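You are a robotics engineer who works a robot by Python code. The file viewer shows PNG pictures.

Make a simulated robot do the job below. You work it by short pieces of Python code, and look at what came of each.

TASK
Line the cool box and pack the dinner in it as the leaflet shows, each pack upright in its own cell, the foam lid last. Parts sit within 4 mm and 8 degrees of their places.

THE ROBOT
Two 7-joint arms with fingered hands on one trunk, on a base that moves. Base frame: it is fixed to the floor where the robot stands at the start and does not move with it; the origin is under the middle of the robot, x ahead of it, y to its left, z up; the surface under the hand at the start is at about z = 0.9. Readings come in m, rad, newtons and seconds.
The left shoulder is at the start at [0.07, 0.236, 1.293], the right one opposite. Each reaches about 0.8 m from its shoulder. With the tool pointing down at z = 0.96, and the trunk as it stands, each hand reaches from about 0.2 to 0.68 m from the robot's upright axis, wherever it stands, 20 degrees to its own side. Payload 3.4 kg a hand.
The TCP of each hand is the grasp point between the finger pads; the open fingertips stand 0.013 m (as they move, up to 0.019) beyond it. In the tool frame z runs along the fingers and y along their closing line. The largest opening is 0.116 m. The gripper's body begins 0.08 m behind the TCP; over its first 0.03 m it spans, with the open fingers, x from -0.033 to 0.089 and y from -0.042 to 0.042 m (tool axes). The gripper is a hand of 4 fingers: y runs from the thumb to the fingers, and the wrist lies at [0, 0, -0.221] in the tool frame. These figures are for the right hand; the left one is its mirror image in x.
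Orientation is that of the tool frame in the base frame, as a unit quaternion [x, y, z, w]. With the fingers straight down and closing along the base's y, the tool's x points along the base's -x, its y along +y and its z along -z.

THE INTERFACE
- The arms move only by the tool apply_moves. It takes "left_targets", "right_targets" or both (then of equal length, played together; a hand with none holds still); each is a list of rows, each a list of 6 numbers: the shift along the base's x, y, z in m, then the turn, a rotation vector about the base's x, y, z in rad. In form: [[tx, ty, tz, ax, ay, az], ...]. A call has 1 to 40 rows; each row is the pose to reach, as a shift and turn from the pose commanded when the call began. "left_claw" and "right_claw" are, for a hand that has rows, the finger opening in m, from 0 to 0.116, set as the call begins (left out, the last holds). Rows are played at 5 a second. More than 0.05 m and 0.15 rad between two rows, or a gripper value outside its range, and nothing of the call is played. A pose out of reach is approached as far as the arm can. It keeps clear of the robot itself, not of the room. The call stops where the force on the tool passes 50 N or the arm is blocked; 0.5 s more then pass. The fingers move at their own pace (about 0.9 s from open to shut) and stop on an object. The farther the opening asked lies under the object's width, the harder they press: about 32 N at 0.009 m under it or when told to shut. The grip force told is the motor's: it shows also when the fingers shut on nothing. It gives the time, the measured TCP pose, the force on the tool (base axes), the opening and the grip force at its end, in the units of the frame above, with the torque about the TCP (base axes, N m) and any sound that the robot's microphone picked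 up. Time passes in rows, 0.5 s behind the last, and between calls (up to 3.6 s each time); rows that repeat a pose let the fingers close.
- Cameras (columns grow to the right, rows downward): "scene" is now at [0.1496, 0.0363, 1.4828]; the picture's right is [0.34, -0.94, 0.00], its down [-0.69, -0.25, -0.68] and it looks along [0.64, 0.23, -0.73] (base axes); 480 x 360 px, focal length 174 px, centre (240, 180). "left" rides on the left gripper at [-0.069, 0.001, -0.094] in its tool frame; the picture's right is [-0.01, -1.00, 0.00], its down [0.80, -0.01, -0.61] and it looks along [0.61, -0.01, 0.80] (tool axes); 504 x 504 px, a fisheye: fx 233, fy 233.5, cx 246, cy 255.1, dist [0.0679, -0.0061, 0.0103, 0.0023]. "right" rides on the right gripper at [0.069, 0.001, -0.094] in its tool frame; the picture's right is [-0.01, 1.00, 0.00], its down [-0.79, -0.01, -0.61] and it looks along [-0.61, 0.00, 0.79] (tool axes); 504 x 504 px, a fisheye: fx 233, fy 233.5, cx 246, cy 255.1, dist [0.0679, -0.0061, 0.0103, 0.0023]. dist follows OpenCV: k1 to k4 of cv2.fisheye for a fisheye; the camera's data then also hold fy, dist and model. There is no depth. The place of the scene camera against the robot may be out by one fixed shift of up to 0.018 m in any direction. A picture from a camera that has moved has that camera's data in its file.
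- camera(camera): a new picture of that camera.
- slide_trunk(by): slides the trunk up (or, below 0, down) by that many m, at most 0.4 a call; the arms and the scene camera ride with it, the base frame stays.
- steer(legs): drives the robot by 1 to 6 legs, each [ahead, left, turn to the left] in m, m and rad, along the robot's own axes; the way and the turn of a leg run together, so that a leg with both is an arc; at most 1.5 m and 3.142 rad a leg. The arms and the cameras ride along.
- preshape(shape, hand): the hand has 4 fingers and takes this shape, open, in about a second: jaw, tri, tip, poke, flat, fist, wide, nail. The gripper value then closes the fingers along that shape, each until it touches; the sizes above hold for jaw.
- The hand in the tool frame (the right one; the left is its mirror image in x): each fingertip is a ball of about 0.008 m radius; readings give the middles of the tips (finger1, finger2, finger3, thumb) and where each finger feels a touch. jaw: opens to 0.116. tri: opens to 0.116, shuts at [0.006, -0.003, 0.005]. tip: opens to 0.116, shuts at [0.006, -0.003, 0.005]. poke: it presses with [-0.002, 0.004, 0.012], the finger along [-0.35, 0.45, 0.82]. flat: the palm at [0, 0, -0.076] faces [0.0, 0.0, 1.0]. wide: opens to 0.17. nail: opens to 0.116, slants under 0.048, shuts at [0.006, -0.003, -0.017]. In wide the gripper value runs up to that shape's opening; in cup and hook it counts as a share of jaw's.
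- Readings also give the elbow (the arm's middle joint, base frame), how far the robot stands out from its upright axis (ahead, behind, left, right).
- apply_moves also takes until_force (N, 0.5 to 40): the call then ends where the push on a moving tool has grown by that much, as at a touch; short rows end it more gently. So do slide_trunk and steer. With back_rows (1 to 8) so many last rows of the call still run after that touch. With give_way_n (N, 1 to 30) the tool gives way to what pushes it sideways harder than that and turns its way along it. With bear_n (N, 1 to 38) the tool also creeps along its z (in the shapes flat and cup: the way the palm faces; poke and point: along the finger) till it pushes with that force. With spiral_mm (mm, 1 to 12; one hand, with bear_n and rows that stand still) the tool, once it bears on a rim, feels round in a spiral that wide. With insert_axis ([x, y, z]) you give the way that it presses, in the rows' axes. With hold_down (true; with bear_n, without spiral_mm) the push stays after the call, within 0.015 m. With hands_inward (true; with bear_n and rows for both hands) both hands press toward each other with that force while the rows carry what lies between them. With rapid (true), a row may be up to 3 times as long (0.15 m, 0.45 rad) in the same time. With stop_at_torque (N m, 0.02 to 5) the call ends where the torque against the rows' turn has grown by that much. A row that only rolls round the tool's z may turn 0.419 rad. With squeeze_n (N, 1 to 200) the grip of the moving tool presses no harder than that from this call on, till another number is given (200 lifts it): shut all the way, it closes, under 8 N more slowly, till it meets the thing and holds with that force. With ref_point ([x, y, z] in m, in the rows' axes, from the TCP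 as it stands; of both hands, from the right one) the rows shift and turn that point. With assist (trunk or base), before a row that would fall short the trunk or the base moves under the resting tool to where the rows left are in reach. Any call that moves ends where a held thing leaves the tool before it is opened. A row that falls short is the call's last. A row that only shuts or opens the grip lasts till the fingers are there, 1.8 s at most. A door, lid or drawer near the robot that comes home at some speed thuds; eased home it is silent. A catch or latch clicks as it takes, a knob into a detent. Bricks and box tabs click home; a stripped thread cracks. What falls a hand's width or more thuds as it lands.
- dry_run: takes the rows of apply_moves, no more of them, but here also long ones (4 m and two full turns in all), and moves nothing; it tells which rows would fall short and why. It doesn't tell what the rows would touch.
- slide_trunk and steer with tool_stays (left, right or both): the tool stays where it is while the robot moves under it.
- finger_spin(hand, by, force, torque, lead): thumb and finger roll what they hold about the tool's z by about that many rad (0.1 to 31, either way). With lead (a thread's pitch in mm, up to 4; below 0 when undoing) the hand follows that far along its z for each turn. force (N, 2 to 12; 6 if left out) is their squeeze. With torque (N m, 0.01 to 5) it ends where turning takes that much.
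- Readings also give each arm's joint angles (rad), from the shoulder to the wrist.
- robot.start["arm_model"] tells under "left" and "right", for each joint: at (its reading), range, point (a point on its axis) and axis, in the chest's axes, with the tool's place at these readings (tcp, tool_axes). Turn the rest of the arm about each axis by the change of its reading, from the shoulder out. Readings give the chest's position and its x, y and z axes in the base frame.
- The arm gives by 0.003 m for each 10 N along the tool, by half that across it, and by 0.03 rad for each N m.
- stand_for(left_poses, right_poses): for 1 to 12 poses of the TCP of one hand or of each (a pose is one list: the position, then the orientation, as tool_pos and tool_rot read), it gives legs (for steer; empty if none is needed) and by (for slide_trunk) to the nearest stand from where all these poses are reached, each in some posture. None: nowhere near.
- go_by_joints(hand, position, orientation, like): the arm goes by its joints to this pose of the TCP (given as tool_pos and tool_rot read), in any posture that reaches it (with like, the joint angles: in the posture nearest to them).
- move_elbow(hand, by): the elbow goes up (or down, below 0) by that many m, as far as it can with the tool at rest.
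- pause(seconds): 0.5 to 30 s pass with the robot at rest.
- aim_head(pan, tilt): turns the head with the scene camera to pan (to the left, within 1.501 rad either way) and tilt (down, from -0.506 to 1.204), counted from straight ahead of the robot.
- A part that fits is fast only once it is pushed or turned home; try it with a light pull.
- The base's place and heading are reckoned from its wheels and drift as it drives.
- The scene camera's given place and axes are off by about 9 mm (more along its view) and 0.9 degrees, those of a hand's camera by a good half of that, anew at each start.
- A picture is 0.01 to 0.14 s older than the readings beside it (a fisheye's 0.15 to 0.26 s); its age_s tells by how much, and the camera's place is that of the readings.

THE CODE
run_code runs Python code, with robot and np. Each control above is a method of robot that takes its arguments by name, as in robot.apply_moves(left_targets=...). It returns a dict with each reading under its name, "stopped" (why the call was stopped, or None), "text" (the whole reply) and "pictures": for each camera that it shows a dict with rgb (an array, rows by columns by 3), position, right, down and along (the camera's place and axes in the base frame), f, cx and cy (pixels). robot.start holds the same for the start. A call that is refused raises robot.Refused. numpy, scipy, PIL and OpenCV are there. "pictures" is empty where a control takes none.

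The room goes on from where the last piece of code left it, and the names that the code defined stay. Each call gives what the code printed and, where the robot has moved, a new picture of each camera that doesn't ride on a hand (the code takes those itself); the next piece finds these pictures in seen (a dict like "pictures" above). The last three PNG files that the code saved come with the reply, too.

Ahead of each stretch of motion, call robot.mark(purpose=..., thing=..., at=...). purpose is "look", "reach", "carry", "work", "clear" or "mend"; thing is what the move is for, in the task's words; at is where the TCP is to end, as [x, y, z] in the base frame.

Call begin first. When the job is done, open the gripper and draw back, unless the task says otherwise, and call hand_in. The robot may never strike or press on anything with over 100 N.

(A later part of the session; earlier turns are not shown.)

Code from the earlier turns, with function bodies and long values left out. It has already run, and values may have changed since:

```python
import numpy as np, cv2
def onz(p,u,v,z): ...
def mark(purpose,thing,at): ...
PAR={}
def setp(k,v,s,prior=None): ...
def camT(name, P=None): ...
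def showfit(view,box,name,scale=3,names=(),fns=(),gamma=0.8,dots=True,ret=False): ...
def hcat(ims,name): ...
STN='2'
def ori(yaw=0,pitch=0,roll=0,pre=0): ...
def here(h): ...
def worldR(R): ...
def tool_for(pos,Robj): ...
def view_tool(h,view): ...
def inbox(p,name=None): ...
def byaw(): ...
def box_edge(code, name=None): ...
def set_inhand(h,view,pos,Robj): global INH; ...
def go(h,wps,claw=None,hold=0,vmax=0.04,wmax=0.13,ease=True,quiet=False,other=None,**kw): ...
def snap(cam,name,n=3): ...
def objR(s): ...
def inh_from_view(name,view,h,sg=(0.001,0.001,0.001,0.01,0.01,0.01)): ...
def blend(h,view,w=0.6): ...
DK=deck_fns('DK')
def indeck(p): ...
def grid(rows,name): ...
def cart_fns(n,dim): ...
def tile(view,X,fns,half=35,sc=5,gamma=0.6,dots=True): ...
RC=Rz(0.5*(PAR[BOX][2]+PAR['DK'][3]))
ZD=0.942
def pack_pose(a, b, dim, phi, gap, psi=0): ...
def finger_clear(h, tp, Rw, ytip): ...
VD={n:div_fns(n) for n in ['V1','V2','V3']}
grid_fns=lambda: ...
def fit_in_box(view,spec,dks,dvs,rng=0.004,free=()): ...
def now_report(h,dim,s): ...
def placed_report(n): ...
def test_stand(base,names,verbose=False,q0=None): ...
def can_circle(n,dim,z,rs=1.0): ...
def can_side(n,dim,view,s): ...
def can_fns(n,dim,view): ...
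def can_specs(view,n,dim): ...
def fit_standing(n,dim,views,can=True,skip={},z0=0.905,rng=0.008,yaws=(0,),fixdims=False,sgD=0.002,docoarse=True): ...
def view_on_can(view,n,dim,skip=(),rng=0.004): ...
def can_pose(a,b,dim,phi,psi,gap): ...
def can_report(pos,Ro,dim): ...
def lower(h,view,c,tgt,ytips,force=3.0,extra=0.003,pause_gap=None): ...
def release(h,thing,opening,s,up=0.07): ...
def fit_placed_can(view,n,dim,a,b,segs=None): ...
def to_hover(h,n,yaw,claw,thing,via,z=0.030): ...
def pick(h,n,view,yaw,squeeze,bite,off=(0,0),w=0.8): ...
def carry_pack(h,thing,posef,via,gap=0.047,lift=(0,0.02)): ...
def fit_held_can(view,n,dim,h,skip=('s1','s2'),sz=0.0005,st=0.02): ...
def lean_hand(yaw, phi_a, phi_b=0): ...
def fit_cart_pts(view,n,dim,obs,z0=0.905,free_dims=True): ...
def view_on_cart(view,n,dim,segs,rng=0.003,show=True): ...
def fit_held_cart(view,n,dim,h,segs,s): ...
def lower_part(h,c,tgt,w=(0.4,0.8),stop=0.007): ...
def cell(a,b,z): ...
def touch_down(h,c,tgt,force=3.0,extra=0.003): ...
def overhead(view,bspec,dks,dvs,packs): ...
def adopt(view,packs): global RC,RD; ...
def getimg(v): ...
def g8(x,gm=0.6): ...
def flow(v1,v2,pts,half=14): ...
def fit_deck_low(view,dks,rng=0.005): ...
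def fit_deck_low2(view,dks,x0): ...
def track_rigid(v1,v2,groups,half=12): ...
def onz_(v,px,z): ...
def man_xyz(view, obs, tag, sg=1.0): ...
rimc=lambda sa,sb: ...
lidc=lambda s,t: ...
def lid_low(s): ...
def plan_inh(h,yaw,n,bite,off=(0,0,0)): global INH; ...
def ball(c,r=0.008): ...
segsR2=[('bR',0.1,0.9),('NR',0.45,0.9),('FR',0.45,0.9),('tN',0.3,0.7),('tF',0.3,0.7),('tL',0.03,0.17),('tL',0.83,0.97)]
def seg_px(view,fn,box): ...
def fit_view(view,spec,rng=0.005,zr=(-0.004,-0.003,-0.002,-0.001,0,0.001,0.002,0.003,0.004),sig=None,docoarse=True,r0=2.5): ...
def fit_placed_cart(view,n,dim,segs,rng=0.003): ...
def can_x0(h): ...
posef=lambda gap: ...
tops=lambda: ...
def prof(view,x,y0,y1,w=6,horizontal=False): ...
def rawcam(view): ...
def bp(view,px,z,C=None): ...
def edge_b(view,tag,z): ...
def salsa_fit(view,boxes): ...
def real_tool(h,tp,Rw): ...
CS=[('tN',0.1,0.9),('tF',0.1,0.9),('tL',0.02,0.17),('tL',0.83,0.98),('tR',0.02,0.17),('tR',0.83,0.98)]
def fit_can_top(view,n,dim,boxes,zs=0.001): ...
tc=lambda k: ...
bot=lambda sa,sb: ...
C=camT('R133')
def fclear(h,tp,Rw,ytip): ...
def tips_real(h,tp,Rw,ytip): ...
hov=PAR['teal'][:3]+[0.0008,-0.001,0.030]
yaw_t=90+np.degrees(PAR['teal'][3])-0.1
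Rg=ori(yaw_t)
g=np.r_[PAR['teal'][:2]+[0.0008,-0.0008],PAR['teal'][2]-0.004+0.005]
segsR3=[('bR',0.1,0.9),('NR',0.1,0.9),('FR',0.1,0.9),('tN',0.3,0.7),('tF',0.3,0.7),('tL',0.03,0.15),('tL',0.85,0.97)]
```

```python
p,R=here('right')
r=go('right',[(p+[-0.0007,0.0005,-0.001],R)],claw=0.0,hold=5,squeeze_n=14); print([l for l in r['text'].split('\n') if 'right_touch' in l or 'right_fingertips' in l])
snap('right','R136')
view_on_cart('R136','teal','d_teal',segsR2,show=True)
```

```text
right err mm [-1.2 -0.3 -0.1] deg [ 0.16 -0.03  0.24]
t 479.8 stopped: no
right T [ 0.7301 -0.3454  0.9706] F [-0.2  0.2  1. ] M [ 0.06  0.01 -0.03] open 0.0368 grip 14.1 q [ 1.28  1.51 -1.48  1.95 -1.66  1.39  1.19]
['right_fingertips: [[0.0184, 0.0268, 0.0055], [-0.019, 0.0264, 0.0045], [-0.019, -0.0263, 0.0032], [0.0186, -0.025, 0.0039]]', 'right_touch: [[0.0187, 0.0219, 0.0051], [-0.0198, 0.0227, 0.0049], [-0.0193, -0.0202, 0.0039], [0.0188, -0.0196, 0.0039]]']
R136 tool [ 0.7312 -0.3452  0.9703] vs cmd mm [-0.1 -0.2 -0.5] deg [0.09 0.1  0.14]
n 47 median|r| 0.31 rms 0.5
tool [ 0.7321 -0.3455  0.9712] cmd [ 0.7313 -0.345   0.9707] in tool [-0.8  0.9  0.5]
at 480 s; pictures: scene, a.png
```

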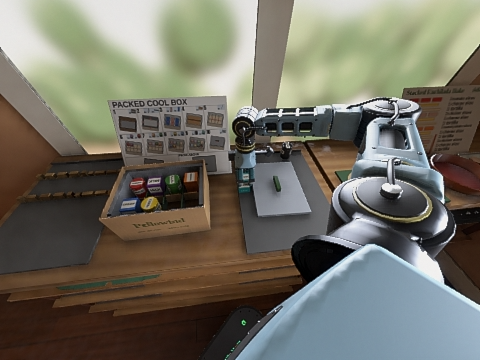

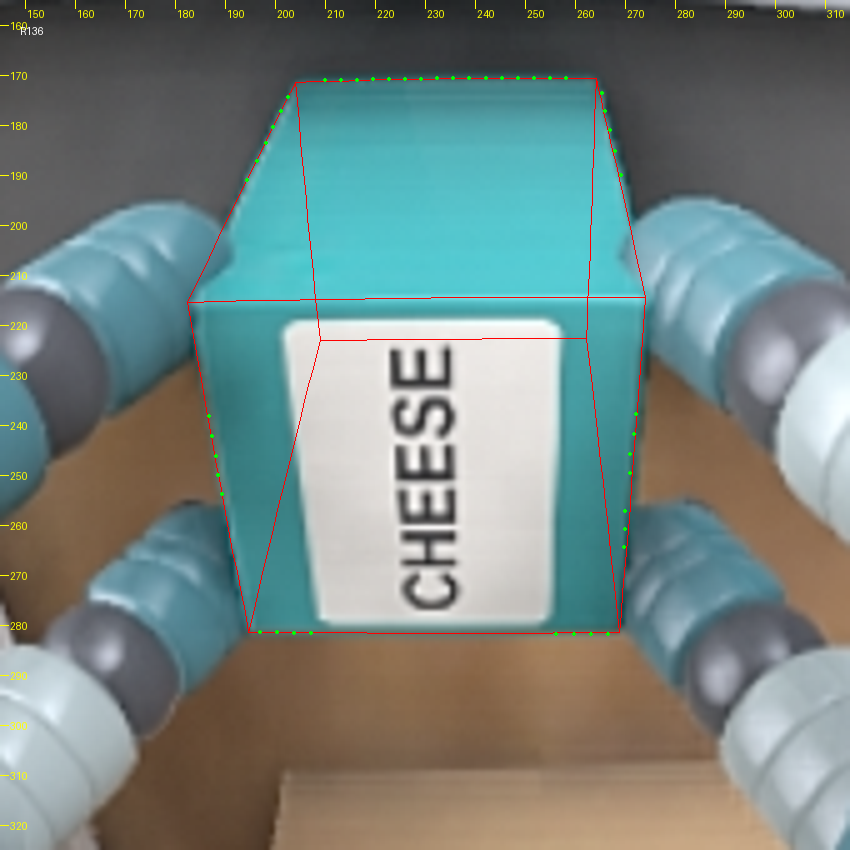

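```python
set_inhand('right','R136',PAR['teal'][:3],objR(PAR['teal']))
tgt=(-0.0430,-0.0283)
posef=lambda gap: pack_pose(tgt[0],tgt[1],'d_teal',8.0,gap,0.0)
r=carry_pack('right','cheese carton',posef,via=[(0.705,-0.283,1.116)],lift=(-0.004,0.012))
snap('right','R137')
inh_from_view('teal','R137','right')
showfit('R137',(0,0,460,400),'a.png',scale=3.1,fns=grid_fns()+[box_edge(s+'o') for s in 'NFLR']+tops()+list(cart_fns('teal','d_teal').values()),gamma=0.6,dots=False)
```

```text
tool [ 0.7321 -0.3455  0.9712] in hand [-0.8  0.9  0.5]
16 rows: every row is in reach
right fingertips at the last pose, as now bent (base frame): [[0.591, 0.096, 1.007], [0.575, 0.13, 1.007], [0.622, 0.153, 1.0], [0.638, 0.118, 1.001]]
right err mm [ 0.3 -1.7 -0.3] deg [-0.15 -0.04 -0.28]
t 483.7 stopped: no
right T [ 0.6331 -0.1094  1.057 ] F [ 0.   0.1 -1.9] M [ 0.03 -0.02 -0.01] open 0.0368 grip 14.5 q [ 1.45  0.72 -1.37  1.6  -1.52  1.69  1.59]
[[0.0189, 0.0215, 0.0037], [-0.018, 0.0219, 0.004], [-0.0189, -0.0206, 0.0042], [0.0187, -0.0199, 0.0042]]
R137 tool [ 0.6337 -0.1089  1.0568] vs cmd mm [ 0.8 -1.2 -0.5] deg [-0.41 -0.   -0.3 ]
at 484 s; pictures: scene, a.png
```

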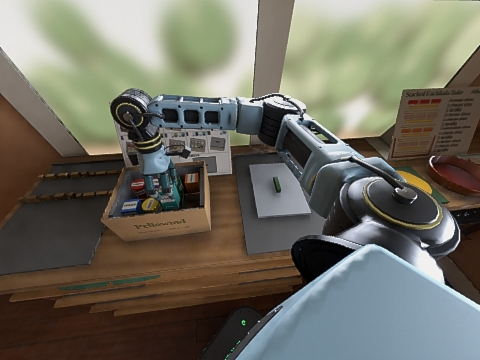

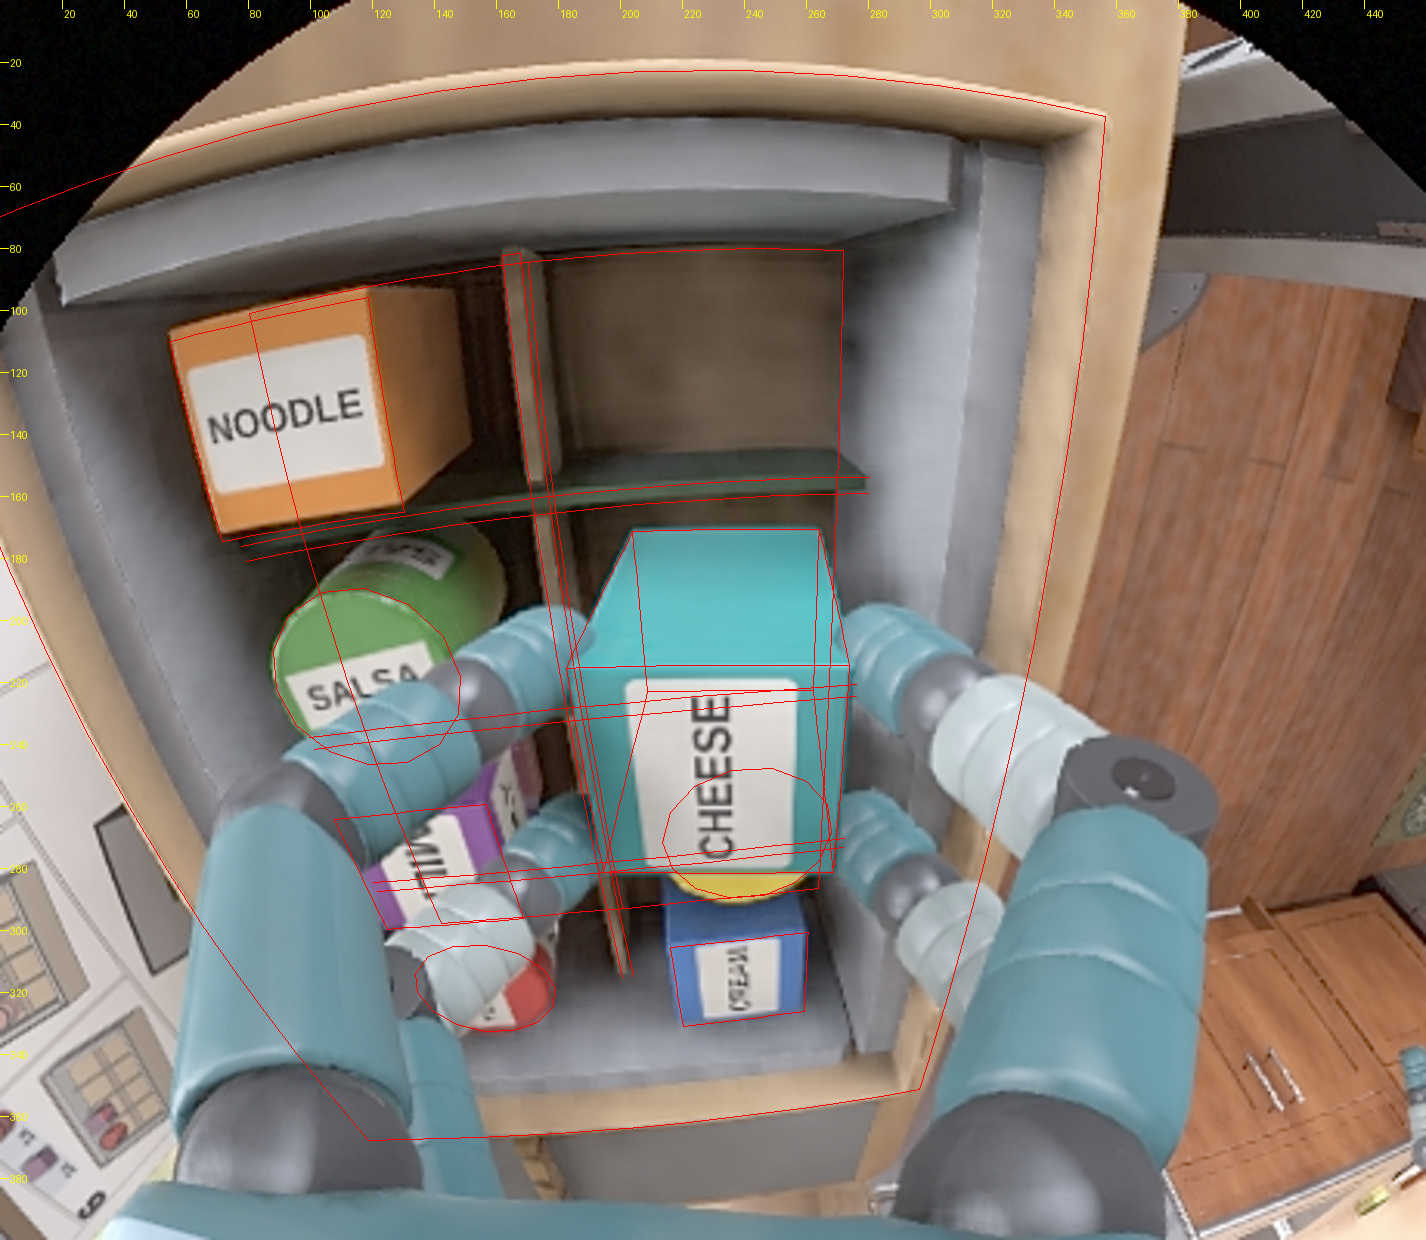

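```python
ok_=cart_fns('Porange','d_orange'); bl_=cart_fns('Pblue','d_blue')
spec137=[('No',box_edge('No'),(325,50,365,212)),('Fo',box_edge('Fo'),(3,180,60,295)),('sF',DK['sF'],(150,88,185,150)),('sN',DK['sN'],(150,88,185,150)),('sF',DK['sF'],(160,170,190,192)),('sF',DK['sF'],(185,288,210,310)),('sN',DK['sN'],(185,288,210,310)),
 ('V3L',VD['V3']['tL'],(185,150,275,172)),('V3L',VD['V3']['tL'],(135,150,168,175)),('V3R',VD['V3']['tR'],(185,148,272,165)),('N',DK['N'],(262,88,280,140)),('oF',ok_['tF'],(50,112,75,168)),('bL',bl_['tL'],(222,320,258,335)),('Lo',box_edge('Lo'),(165,345,285,372))]
fl=fit_view('R137',spec137,rng=0.003,zr=(-0.002,-0.001,0,0.001,0.002),sig=[0.002]*3+[0.004]*3,docoarse=True,r0=2.0)
c=fit_held_cart('R137','teal','d_teal','right',segsR2,-1)
C=camT('R137'); print('cam',(1000*inbox(C['position'])).round(1))
print('Ro',bp('R137',(230,19),1.0328,C),'foam out',bp('R137',(230,37.8),1.0205,C),'foam in',bp('R137',(230,60.6),1.0205,C),'spine end',bp('R137',(166,79.5),0.9786,C))
ims=[showfit('R137',(180,5,280,105),'x',scale=6,fns=fl+[box_edge('Ro'),box_edge('Ri'),DK['R']],gamma=0.7,ret=True),showfit('R137',(40,60,380,380),'x',scale=2.8,fns=fl+list(cart_fns('teal','d_teal').values()),gamma=0.6,ret=True)]
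hcat(ims,'a.png')
```

```text
coarse [ 0.5 -1.  -1. ]
n 203 median|r| 0.36 rms 0.56
R137 fv0No 38 0.28 0.8
R137 fv12bL 6 -0.97 0.14
R137 fv13Lo 30 0.63 0.16
v_R137 [ 1.7  1.7  0.8  4.3 -3.4 -6.7] +- [0.4 0.3 0.2 1.4 2.  1.6]
tool [ 0.6324 -0.1075  1.0572] cmd [ 0.6329 -0.1077  1.0573]
in tool [-1.1  0.9  0.5]
will stand at a -43.0 b -29.3, gap 46.9 mm, rot [-1.18  7.65 -0.5 ]
cam [ -29.7  -97.3 1152.1]
Ro [ -39.031887   -134.15940003] foam out [ -39.84334802 -128.47161885] foam in [ -39.63022797 -116.95261931] spine end [  -0.49075395 -113.44530423]
at 484 s; pictures: a.png
```

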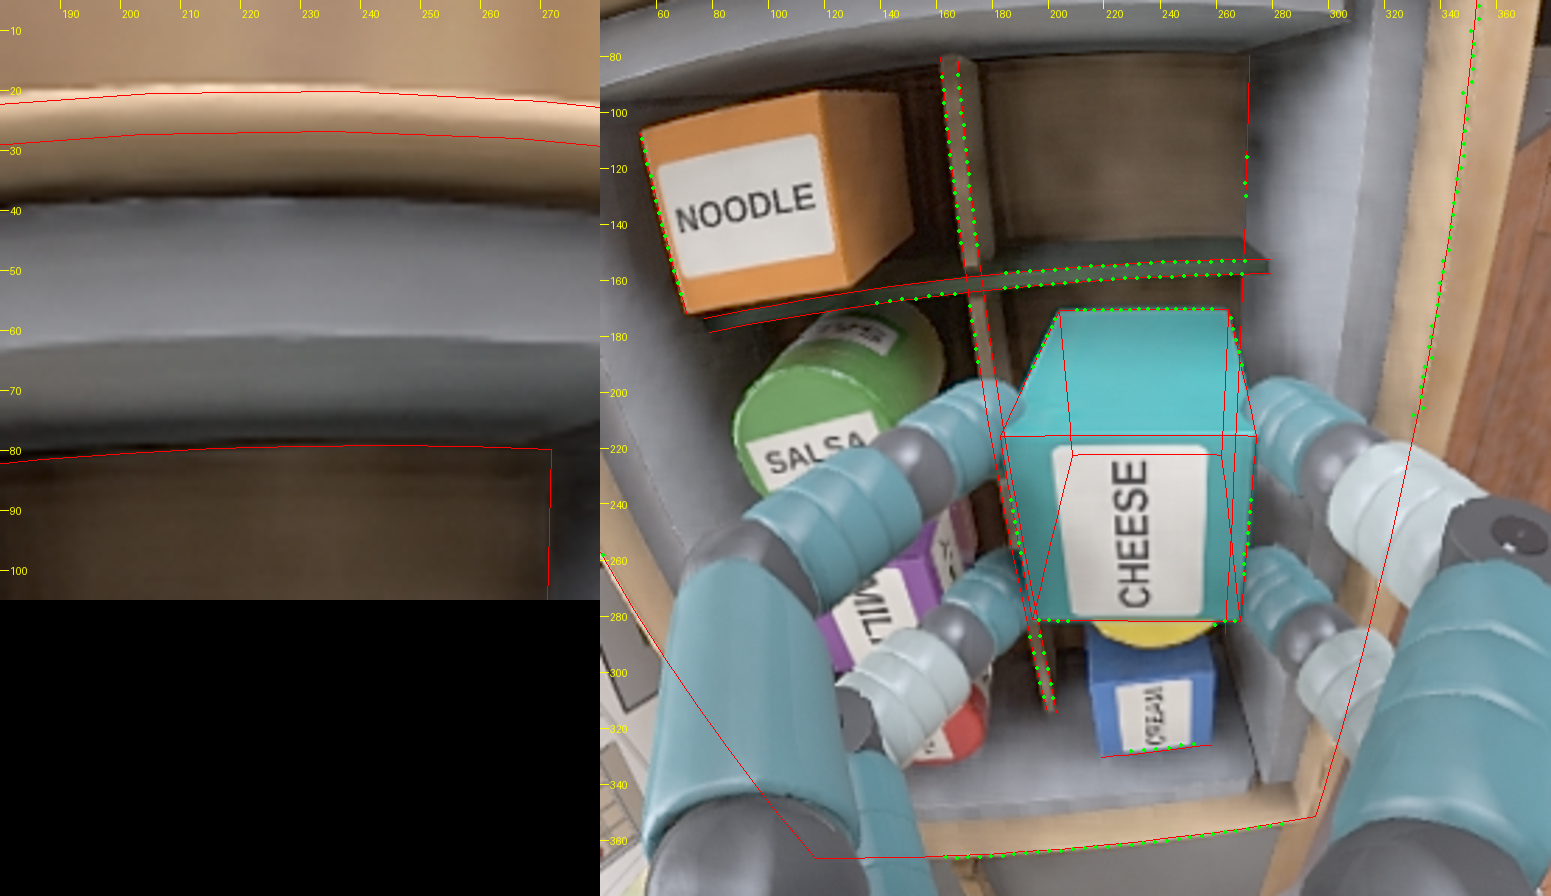

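```python
r=lower_part('right',c,tgt,w=(0.5,0.6),stop=0.0075)
snap('right','R138'); PAR['v_R138']=PAR['v_R137'].copy()
spec138=[('No',box_edge('No'),(370,40,430,240)),('sF',DK['sF'],(130,80,175,168)),('sN',DK['sN'],(130,80,175,168)),('sF',DK['sF'],(180,300,210,340)),('sN',DK['sN'],(180,300,210,340)),
 ('V3L',VD['V3']['tL'],(170,165,290,195)),('V3L',VD['V3']['tL'],(110,165,152,200)),('V3R',VD['V3']['tR'],(170,160,285,190)),('N',DK['N'],(270,75,295,150)),('oF',ok_['tF'],(5,125,45,205)),('oL',ok_['tL'],(45,185,95,215))]
fl=fit_view('R138',spec138,rng=0.002,zr=(-0.001,0,0.001),sig=[0.002]*3+[0.004]*3,docoarse=True,r0=2.0)
c=fit_held_cart('R138','teal','d_teal','right',[('tN',0.1,0.5),('tF',0.1,0.5),('tL',0.03,0.17),('tL',0.83,0.97),('NR',0.45,0.7),('FR',0.45,0.7)],-1)
tp,Rw=view_tool('right','R138'); d=RC.apply([tgt[0]-c[0],tgt[1]-c[1],-c[2]]); print(fclear('right',tp+d,Rw,0.0305))
showfit('R138',(0,0,460,400),'a.png',scale=3,fns=fl+tops()+list(cart_fns('teal','d_teal').values()),gamma=0.6)
```

```text
right err mm [ 0.5 -1.1 -0.1] deg [-0.25 -0.1  -0.28]
t 485.7 stopped: no
right T [ 0.6333 -0.1081  1.0179] F [ 0.   0.9 -0.3] M [ 0.    0.   -0.03] open 0.0368 grip 14.0 q [ 1.39  0.72 -1.4   1.6  -1.57  1.62  1.57]
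R138 tool [ 0.6334 -0.1085  1.0181] vs cmd mm [ 0.5 -1.4  0.2] deg [-0.31  0.02 -0.29]
coarse [-1.  0.  0.]
n 209 median|r| 0.29 rms 0.49
R138 fv8N 10 -0.73 0.25
R138 fv9oF 18 0.58 0.13
v_R138 [ 0.6  0.8  0.1 -2.6 -0.1 -8.4] +- [0.4 0.3 0.2 2.5 2.1 1.5]
tool [ 0.6329 -0.1075  1.0188] cmd [ 0.6329 -0.1071  1.018 ]
in tool [-0.8  1.   0.2]
will stand at a -42.8 b -28.5, gap 8.7 mm, rot [-0.25  7.75 -0.11]
{'front': 2.2}
at 486 s; pictures: scene, a.png
```

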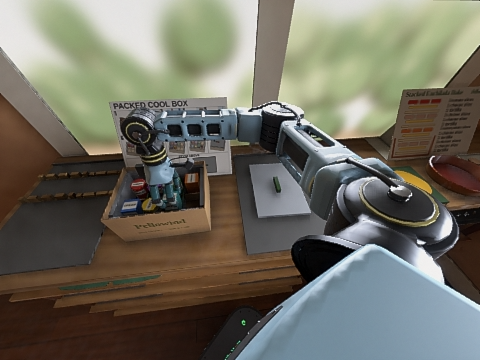

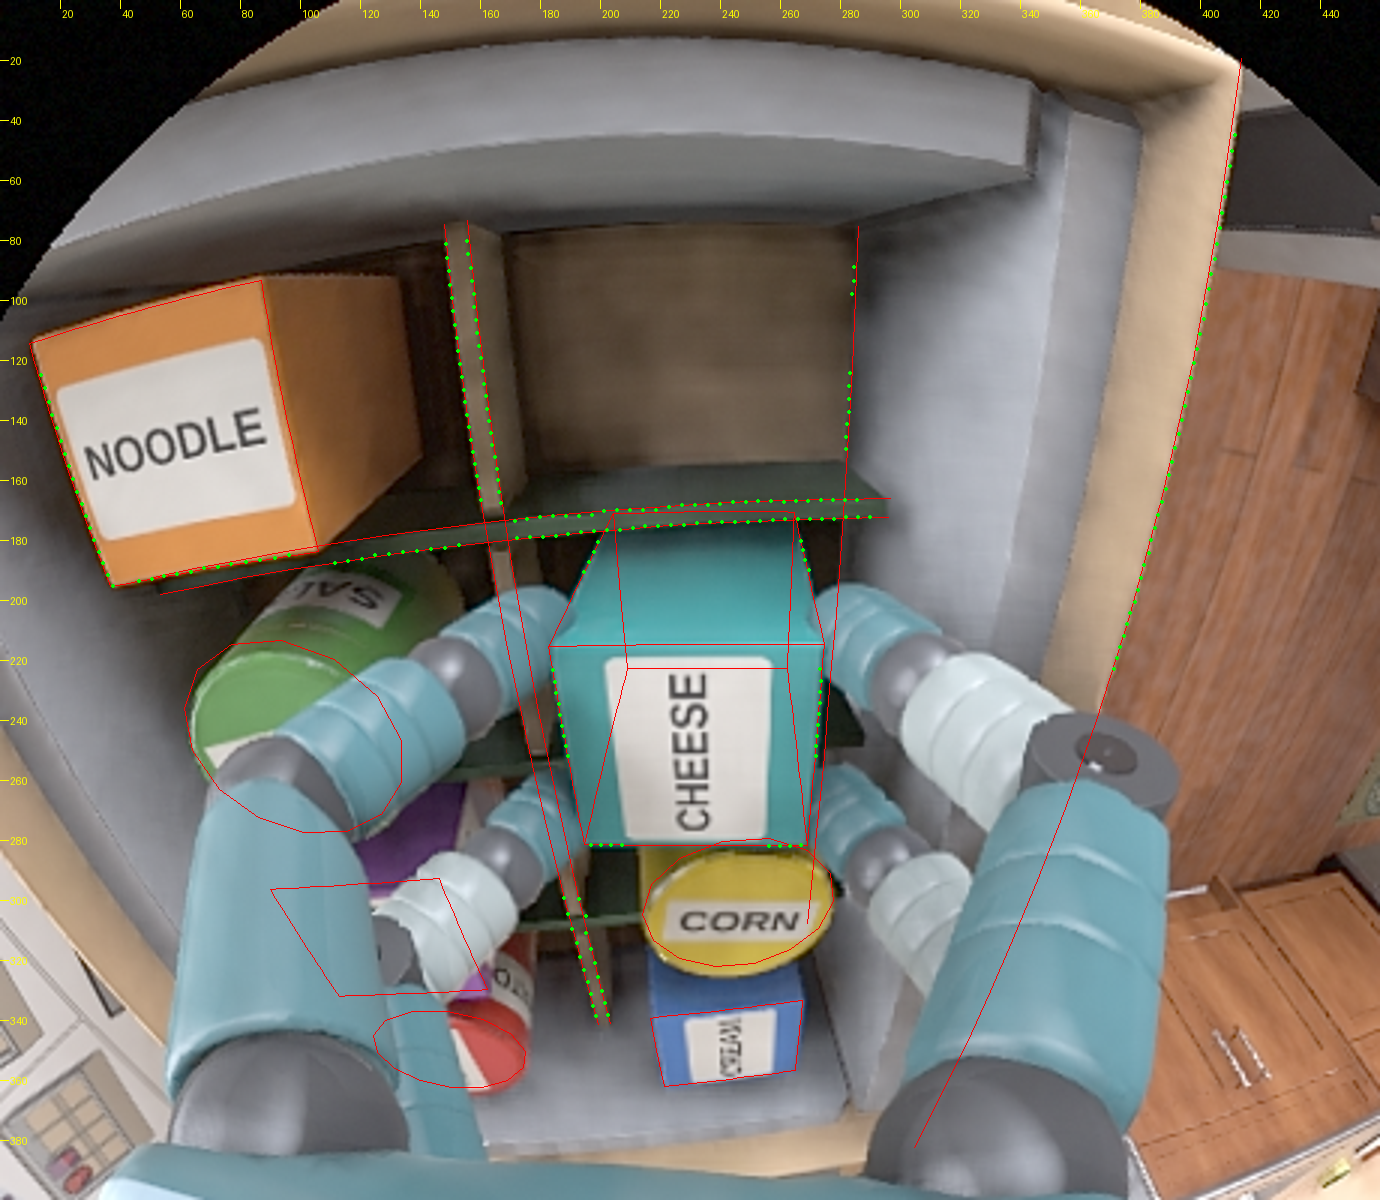

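```python
r=touch_down('right',c,(c[0]-0.0002,c[1]))
snap('right','R139'); PAR['v_R139']=PAR['v_R138'].copy()
fl=fit_view('R139',spec138,rng=0.002,zr=(-0.001,0,0.001),sig=[0.002]*3+[0.004]*3,docoarse=True,r0=2.0)
c=fit_held_cart('R139','teal','d_teal','right',[('tN',0.1,0.5),('tF',0.1,0.5),('tL',0.03,0.17),('tL',0.83,0.97)],-1)
tp,Rw=view_tool('right','R139'); print(fclear('right',tp,Rw,0.0305),[l for l in r['text'].split('\n') if 'right_touch' in l])
showfit('R139',(0,0,460,400),'a.png',scale=2.4,fns=fl+list(cart_fns('teal','d_teal').values()),gamma=0.6)
```

```text
right err mm [0.7 0.6 3.6] deg [-0.15 -0.04 -0.28]
t 487.9 stopped: stopped in row 9 (right hand): the force on the tool changed by as much as 
right T [ 0.6333 -0.1065  1.0098] F [0.3 0.1 0.5] M [ 0.01  0.02 -0.01] open 0.0362 grip 13.7 q [ 1.38  0.72 -1.41  1.6  -1.58  1.61  1.57]
went down [0.2 0.  8.2] of 8.7
R139 tool [ 0.6332 -0.1068  1.0094] vs cmd mm [ 0.5  0.3 -0.4] deg [-0.32 -0.02 -0.26]
coarse [0.5 0.5 0. ]
n 203 median|r| 0.24 rms 0.46
R139 fv7V3R 28 0.55 0.23
R139 fv8N 10 -0.71 0.3
v_R139 [ 1.4 -0.2  0.1 -5.2 -0.7 -8.6] +- [0.3 0.3 0.2 2.3 2.  1.4]
tool [ 0.6319 -0.1064  1.0097] cmd [ 0.6327 -0.1071  1.0098]
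in tool [-1.1  0.9  0.2]
will stand at a -43.7 b -26.6, gap -0.4 mm, rot [0.07 7.79 0.19]
{'front': 1.4} ['right_touch: [[0.0193, 0.0223, 0.004], [-0.0188, 0.0213, 0.0044], [-0.0187, -0.021, 0.0051], [0.0193, -0.0198, 0.0039]]']
at 488 s; pictures: scene, a.png
```

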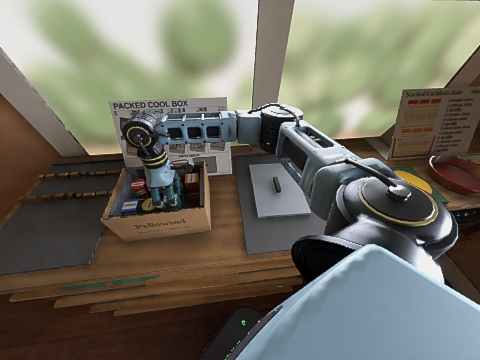

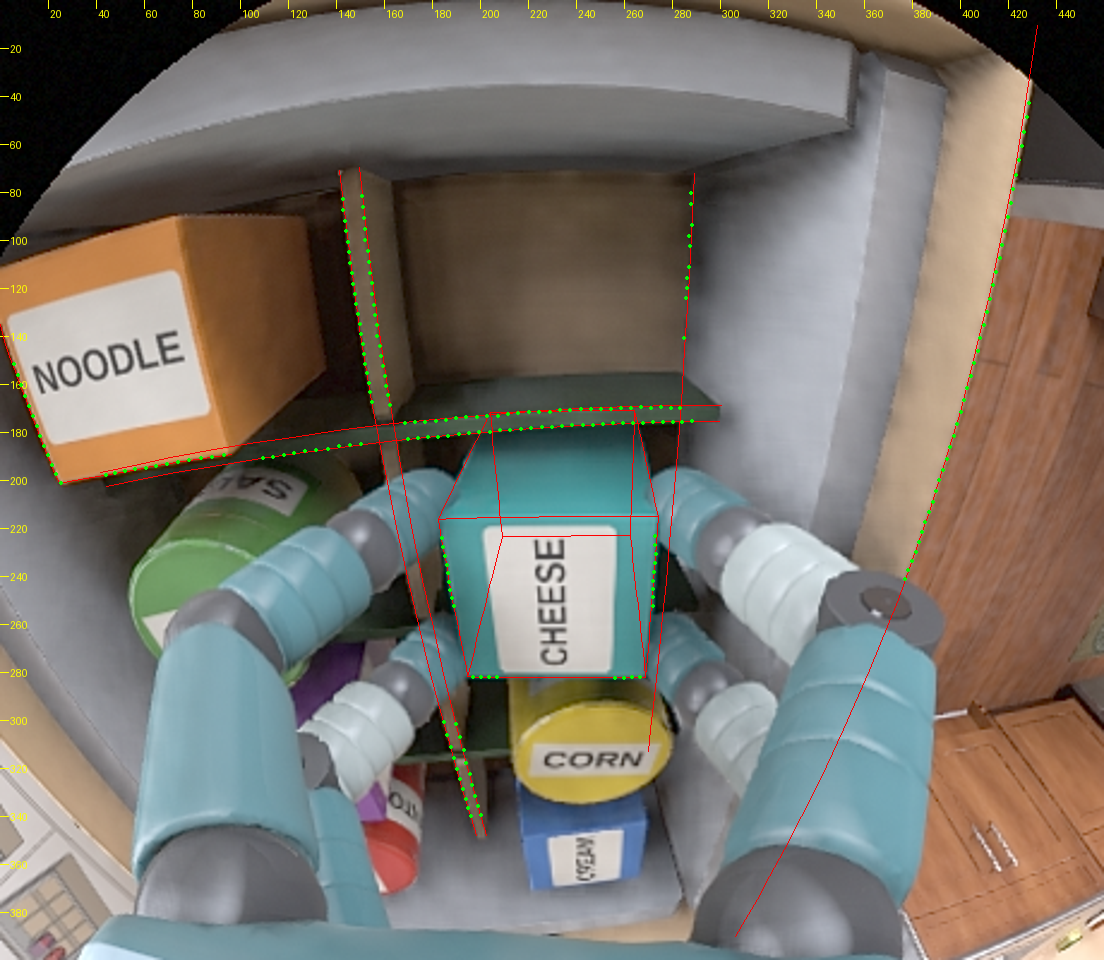

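```python
r=release('right','cheese carton',0.045,-0.3,up=0.075)
snap('right','R140'); PAR['v_R140']=PAR['v_R137'].copy()
setp('Pteal',list(cell(-0.0425,-0.0275,ZD+0.001+PAR['d_teal'][2]))+[np.radians(byaw()),0,0],[0.004,0.004,0.0004,0.05,1e-4,1e-4])
showfit('R140',(0,0,460,400),'a.png',scale=3.1,fns=grid_fns()+[box_edge(s+'o') for s in 'NFLR']+tops(),gamma=0.6,dots=False)
```

```text
right err mm [-0.9  1.  -2.2] deg [-0.15 -0.04 -0.28]
t 491.1 stopped: no
right T [ 0.6318 -0.1061  1.0826] F [ 0.2 -0.2 -0.4] M [0.   0.01 0.03] open 0.0448 grip 0.0 q [ 1.49  0.7  -1.34  1.59 -1.49  1.74  1.6 ]
R140 tool [ 0.6329 -0.1058  1.0816] vs cmd mm [ 0.3  1.3 -3.2] deg [-0.35 -0.06 -0.27]
at 491 s; pictures: scene, a.png
```

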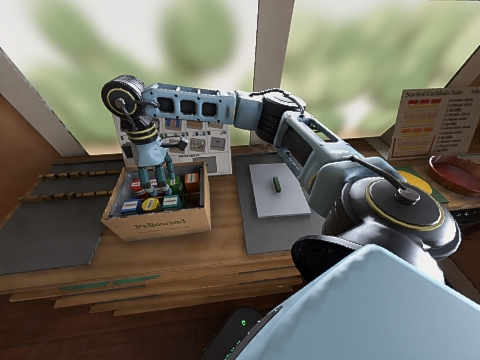

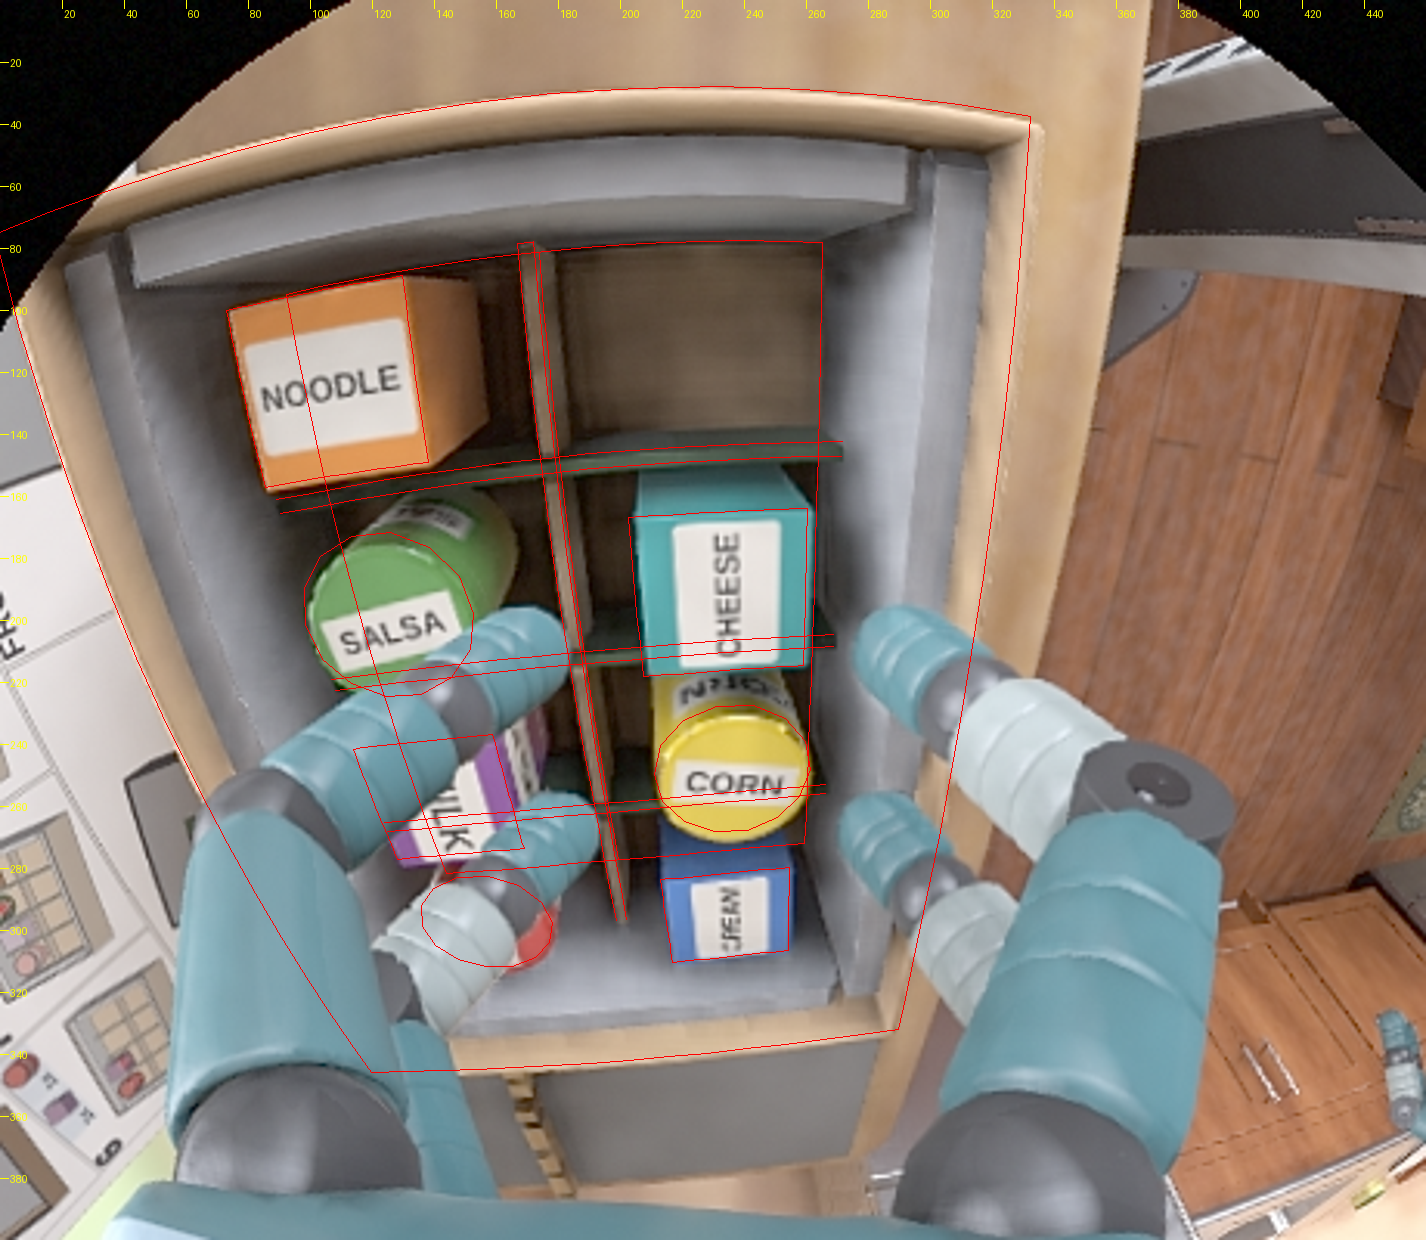

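```python
spec140=[('Fo',box_edge('Fo'),(12,115,70,262)),('sF',DK['sF'],(150,85,190,142)),('sN',DK['sN'],(150,85,190,142)),('sF',DK['sF'],(160,158,195,195)),('sN',DK['sN'],(160,158,195,195)),('sF',DK['sF'],(180,220,205,255)),('sN',DK['sN'],(180,220,205,255)),('sF',DK['sF'],(180,280,205,297)),('sN',DK['sN'],(180,280,205,297)),
 ('V3L',VD['V3']['tL'],(188,140,268,160)),('V3L',VD['V3']['tL'],(142,140,172,165)),('N',DK['N'],(255,85,272,135)),('oF',ok_['tF'],(68,104,90,155)),('oR',ok_['tR'],(78,85,126,104)),('bL',bl_['tL'],(219,300,252,315)),('V2L',VD['V2']['tL'],(190,205,206,222))]
fl=fit_view('R140',spec140,rng=0.002,zr=(-0.002,-0.001,0,0.001,0.002),sig=[0.002]*3+[0.004]*3,docoarse=True,r0=2.0)
fit_placed_cart('R140','Pteal','d_teal',CS)
fit_can_top('R140','Pgreen','d_green',[(95,170,125,215),(105,165,150,185)],zs=0.0003)
fit_can_top('R140','Pcorn','d_corn',[(205,245,265,278),(208,220,262,240)],zs=0.001)
C=camT('R140'); print('No',[bp('R140',q,1.0328,C).round(1) for q in [(335.5,50),(332,100),(326,150)]],'Ro',[bp('R140',q,1.0328,C).round(1) for q in [(230,28.5),(150,33.5),(300,34.5)]])
showfit('R140',(60,10,360,330),'a.png',scale=4,fns=fl+tops()+[box_edge('No'),box_edge('Ro')],gamma=0.6)
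print(PAR['black'],PAR['d_black'])
snap('scene','S140'); setp('d_black',PAR['d_corn'].copy(),[0.0005]*3); setp('black',[0.905,-0.557,0.9665,0,0,0],[0.005,0.005,0.001,1e-4,1e-4,1e-4])
grid([[tile(v,PAR['black'][:3]-[0,0,0.03],list(can_fns('black','d_black',v).values()),25,10,0.6) for v in('S133','S140')]],'b.png')
```

```text
coarse [-0.5  0.5  0. ]
n 160 median|r| 0.33 rms 0.55
R140 fv10V3L 6 0.36 0.75
R140 fv13oR 12 -0.73 0.13
R140 fv15V2L 4 0.55 0.07
v_R140 [ 0.7  0.8  0.1  2.2 -0.6 -6.4] +- [0.5 0.4 0.2 2.  2.2 1.7]
tool [ 0.6323 -0.1053  1.082 ] cmd [ 0.6327 -0.1071  1.0848]
Pteal cell frame [-43.4 -27.9  66.4] box [ -43.1  -26.9 1008.4] deck [-43.6 -28.8  66. ] yaw -0.5
Pgreen cell frame [ 43.6 -25.3  62. ] box [  43.9  -24.3 1004. ] deck [ 43.4 -26.3  61.6] yaw -3.4
Pcorn cell frame [-44.3  33.6  61.3] box [ -44.1   34.6 1003.3] deck [-44.5  32.6  60.9] yaw -3.4
No [array([-101.4, -127.5]), array([-101.9,  -97.1]), array([-101.8,  -64.8])] Ro [array([ -40.7, -134.1]), array([   1.3, -134.3]), array([ -79.1, -133.3])]
[ 0.90719743 -0.55909314  0.97163668 -0.          0.          0.        ] [0.04091586 0.04091586 0.06663668]
at 491 s; pictures: a.png, b.png
```

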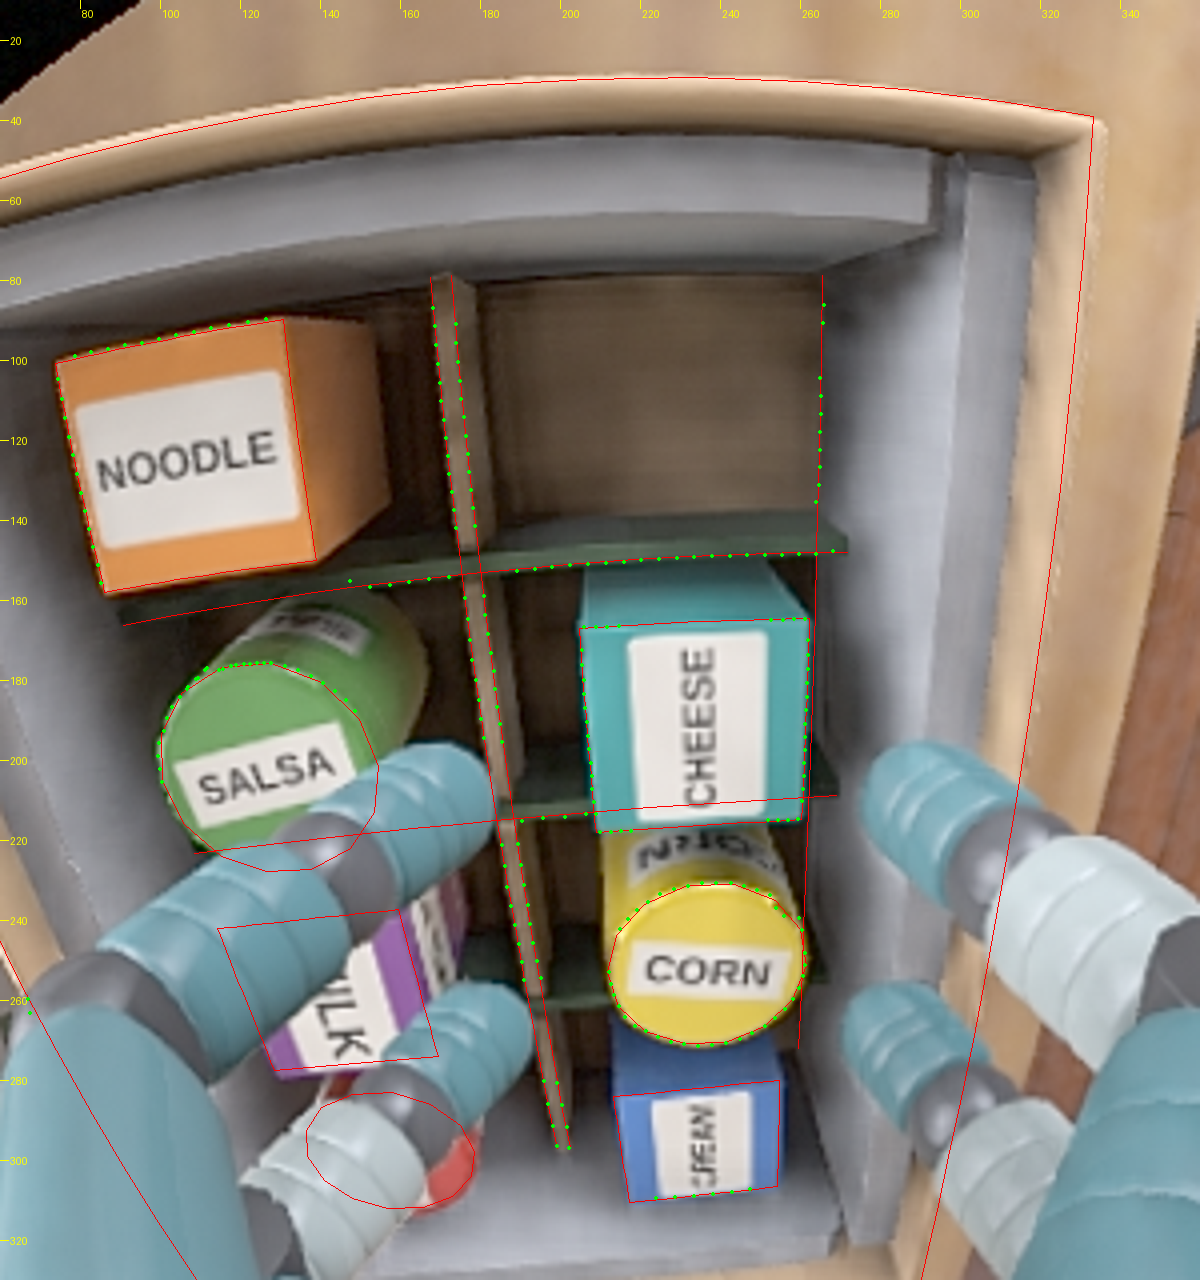

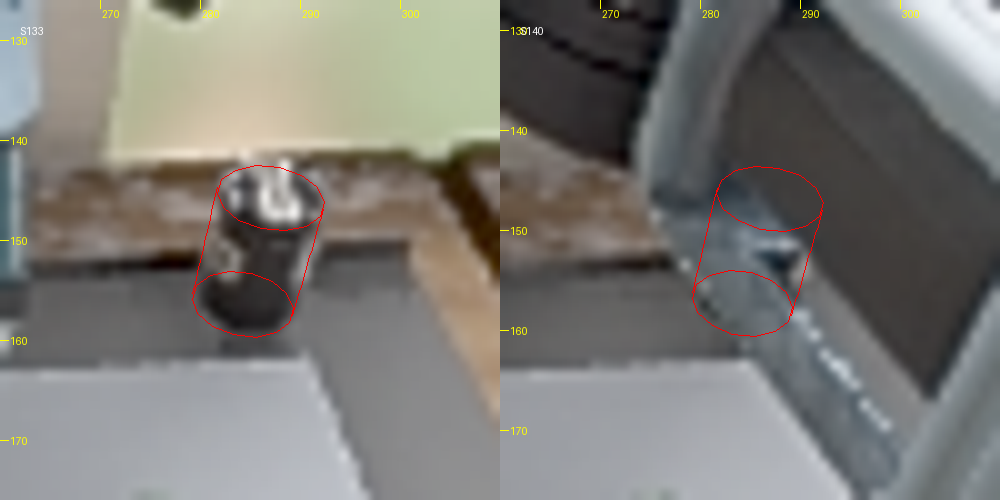

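```python
setp('black',[0.907,-0.5565,0.9665,0,0,0],[0.005,0.005,0.001,1e-4,1e-4,1e-4])
r=to_hover('right','black',92,0.046,'bean can',via=[(0.72,-0.30,1.088)],z=0.036)
snap('right','R141')
grid([[tile('R141',PAR['black'][:3]-[0,0,0.01],list(can_fns('black','d_black','R141').values()),80,7,0.55)]],'a.png')
```

```text
16 rows: every row is in reach
right fingertips at the last pose, as now bent (base frame): [[1.01, -0.218, 0.997], [0.996, -0.183, 0.997], [1.05, -0.159, 0.998], [1.066, -0.193, 0.997]]
right err mm [-0.7 -1.6  0.2] deg [-0.16  0.03 -0.14]
t 495.6 stopped: no
right T [ 0.9063 -0.5581  1.0027] F [-0.4 -0.4  0. ] M [ 0.   -0.02 -0.01] open 0.0464 grip 0.0 q [ 1.19  1.45 -1.26  0.95 -1.57  1.49  0.22]
R141 tool [ 0.9072 -0.5583  1.0028] vs cmd mm [ 0.2 -1.8  0.3] deg [-0.42  0.08 -0.  ]
at 496 s; pictures: scene, a.png
```

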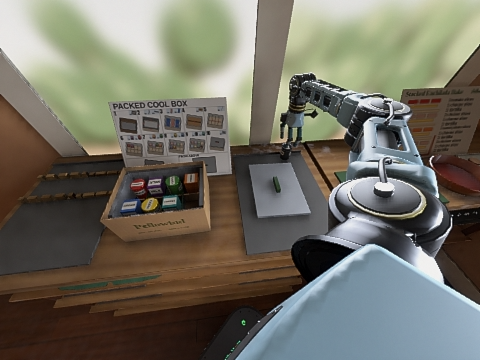

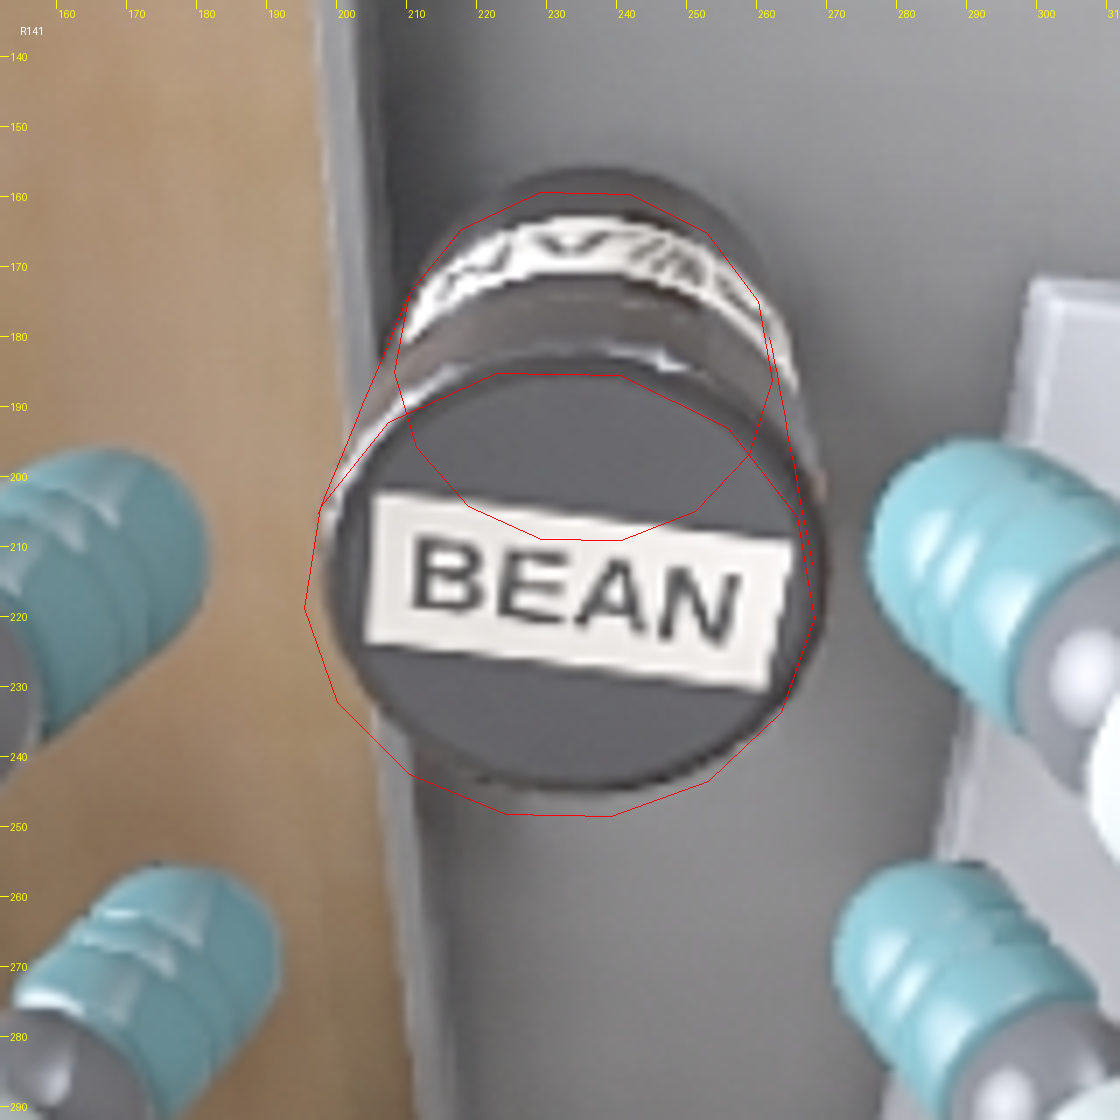

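```python
fit_standing('black','d_black',['R141'],can=True,rng=0.005,sgD=0.0004)
tp,Rw=view_tool('right','R141'); print((1000*Rw.inv().apply(PAR['black'][:3]-tp)).round(1))
grid([[tile('R141',PAR['black'][:3]-[0,0,0.01],list(can_fns('black','d_black','R141').values()),60,7,0.55)]],'a.png')
ZB=0.0035
plan_inh('right',92,'black',0.005,off=np.array([0.0008,-0.001,0]))
for phi,psi in ((7.5,2),(8,2.5),(8.5,2.5)):
    pos,Ro=can_pose(-0.0428,-0.0865,'d_black',phi,psi,0.0005); tp,Rb=tool_for(pos,Ro)
    print(phi,fclear('right',tp,worldR(Rb),0.021),fclear('right',tp,worldR(Rb),0.027),tips_real('right',tp,worldR(Rb),0.027).tolist())
```

```text
black [ 905.3 -559.4  966.9] yaw -0.0 dims [46.1 46.1 61.9] res 0.35
[ 0.8  1.8 36. ]
7.5 {'front': 6.3, 'right': 4.8} {'front': 2.8, 'right': 4.8} [[-9.8, -65.7, 52.1], [-63.3, -67.5, 59.2], [-8.4, -103.7, 53.2], [-61.9, -105.4, 60.4]]
8 {'front': 7.1, 'right': 5.6} {'front': 3.6, 'right': 5.5} [[-9.4, -65.3, 51.9], [-62.8, -67.0, 59.4], [-8.0, -103.2, 53.3], [-61.4, -104.9, 60.9]]
8.5 {'front': 7.9, 'right': 5.6} {'front': 4.4, 'right': 5.6} [[-8.9, -65.3, 51.7], [-62.3, -67.0, 59.8], [-7.5, -103.2, 53.2], [-60.9, -104.9, 61.3]]
at 496 s; pictures: a.png
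```

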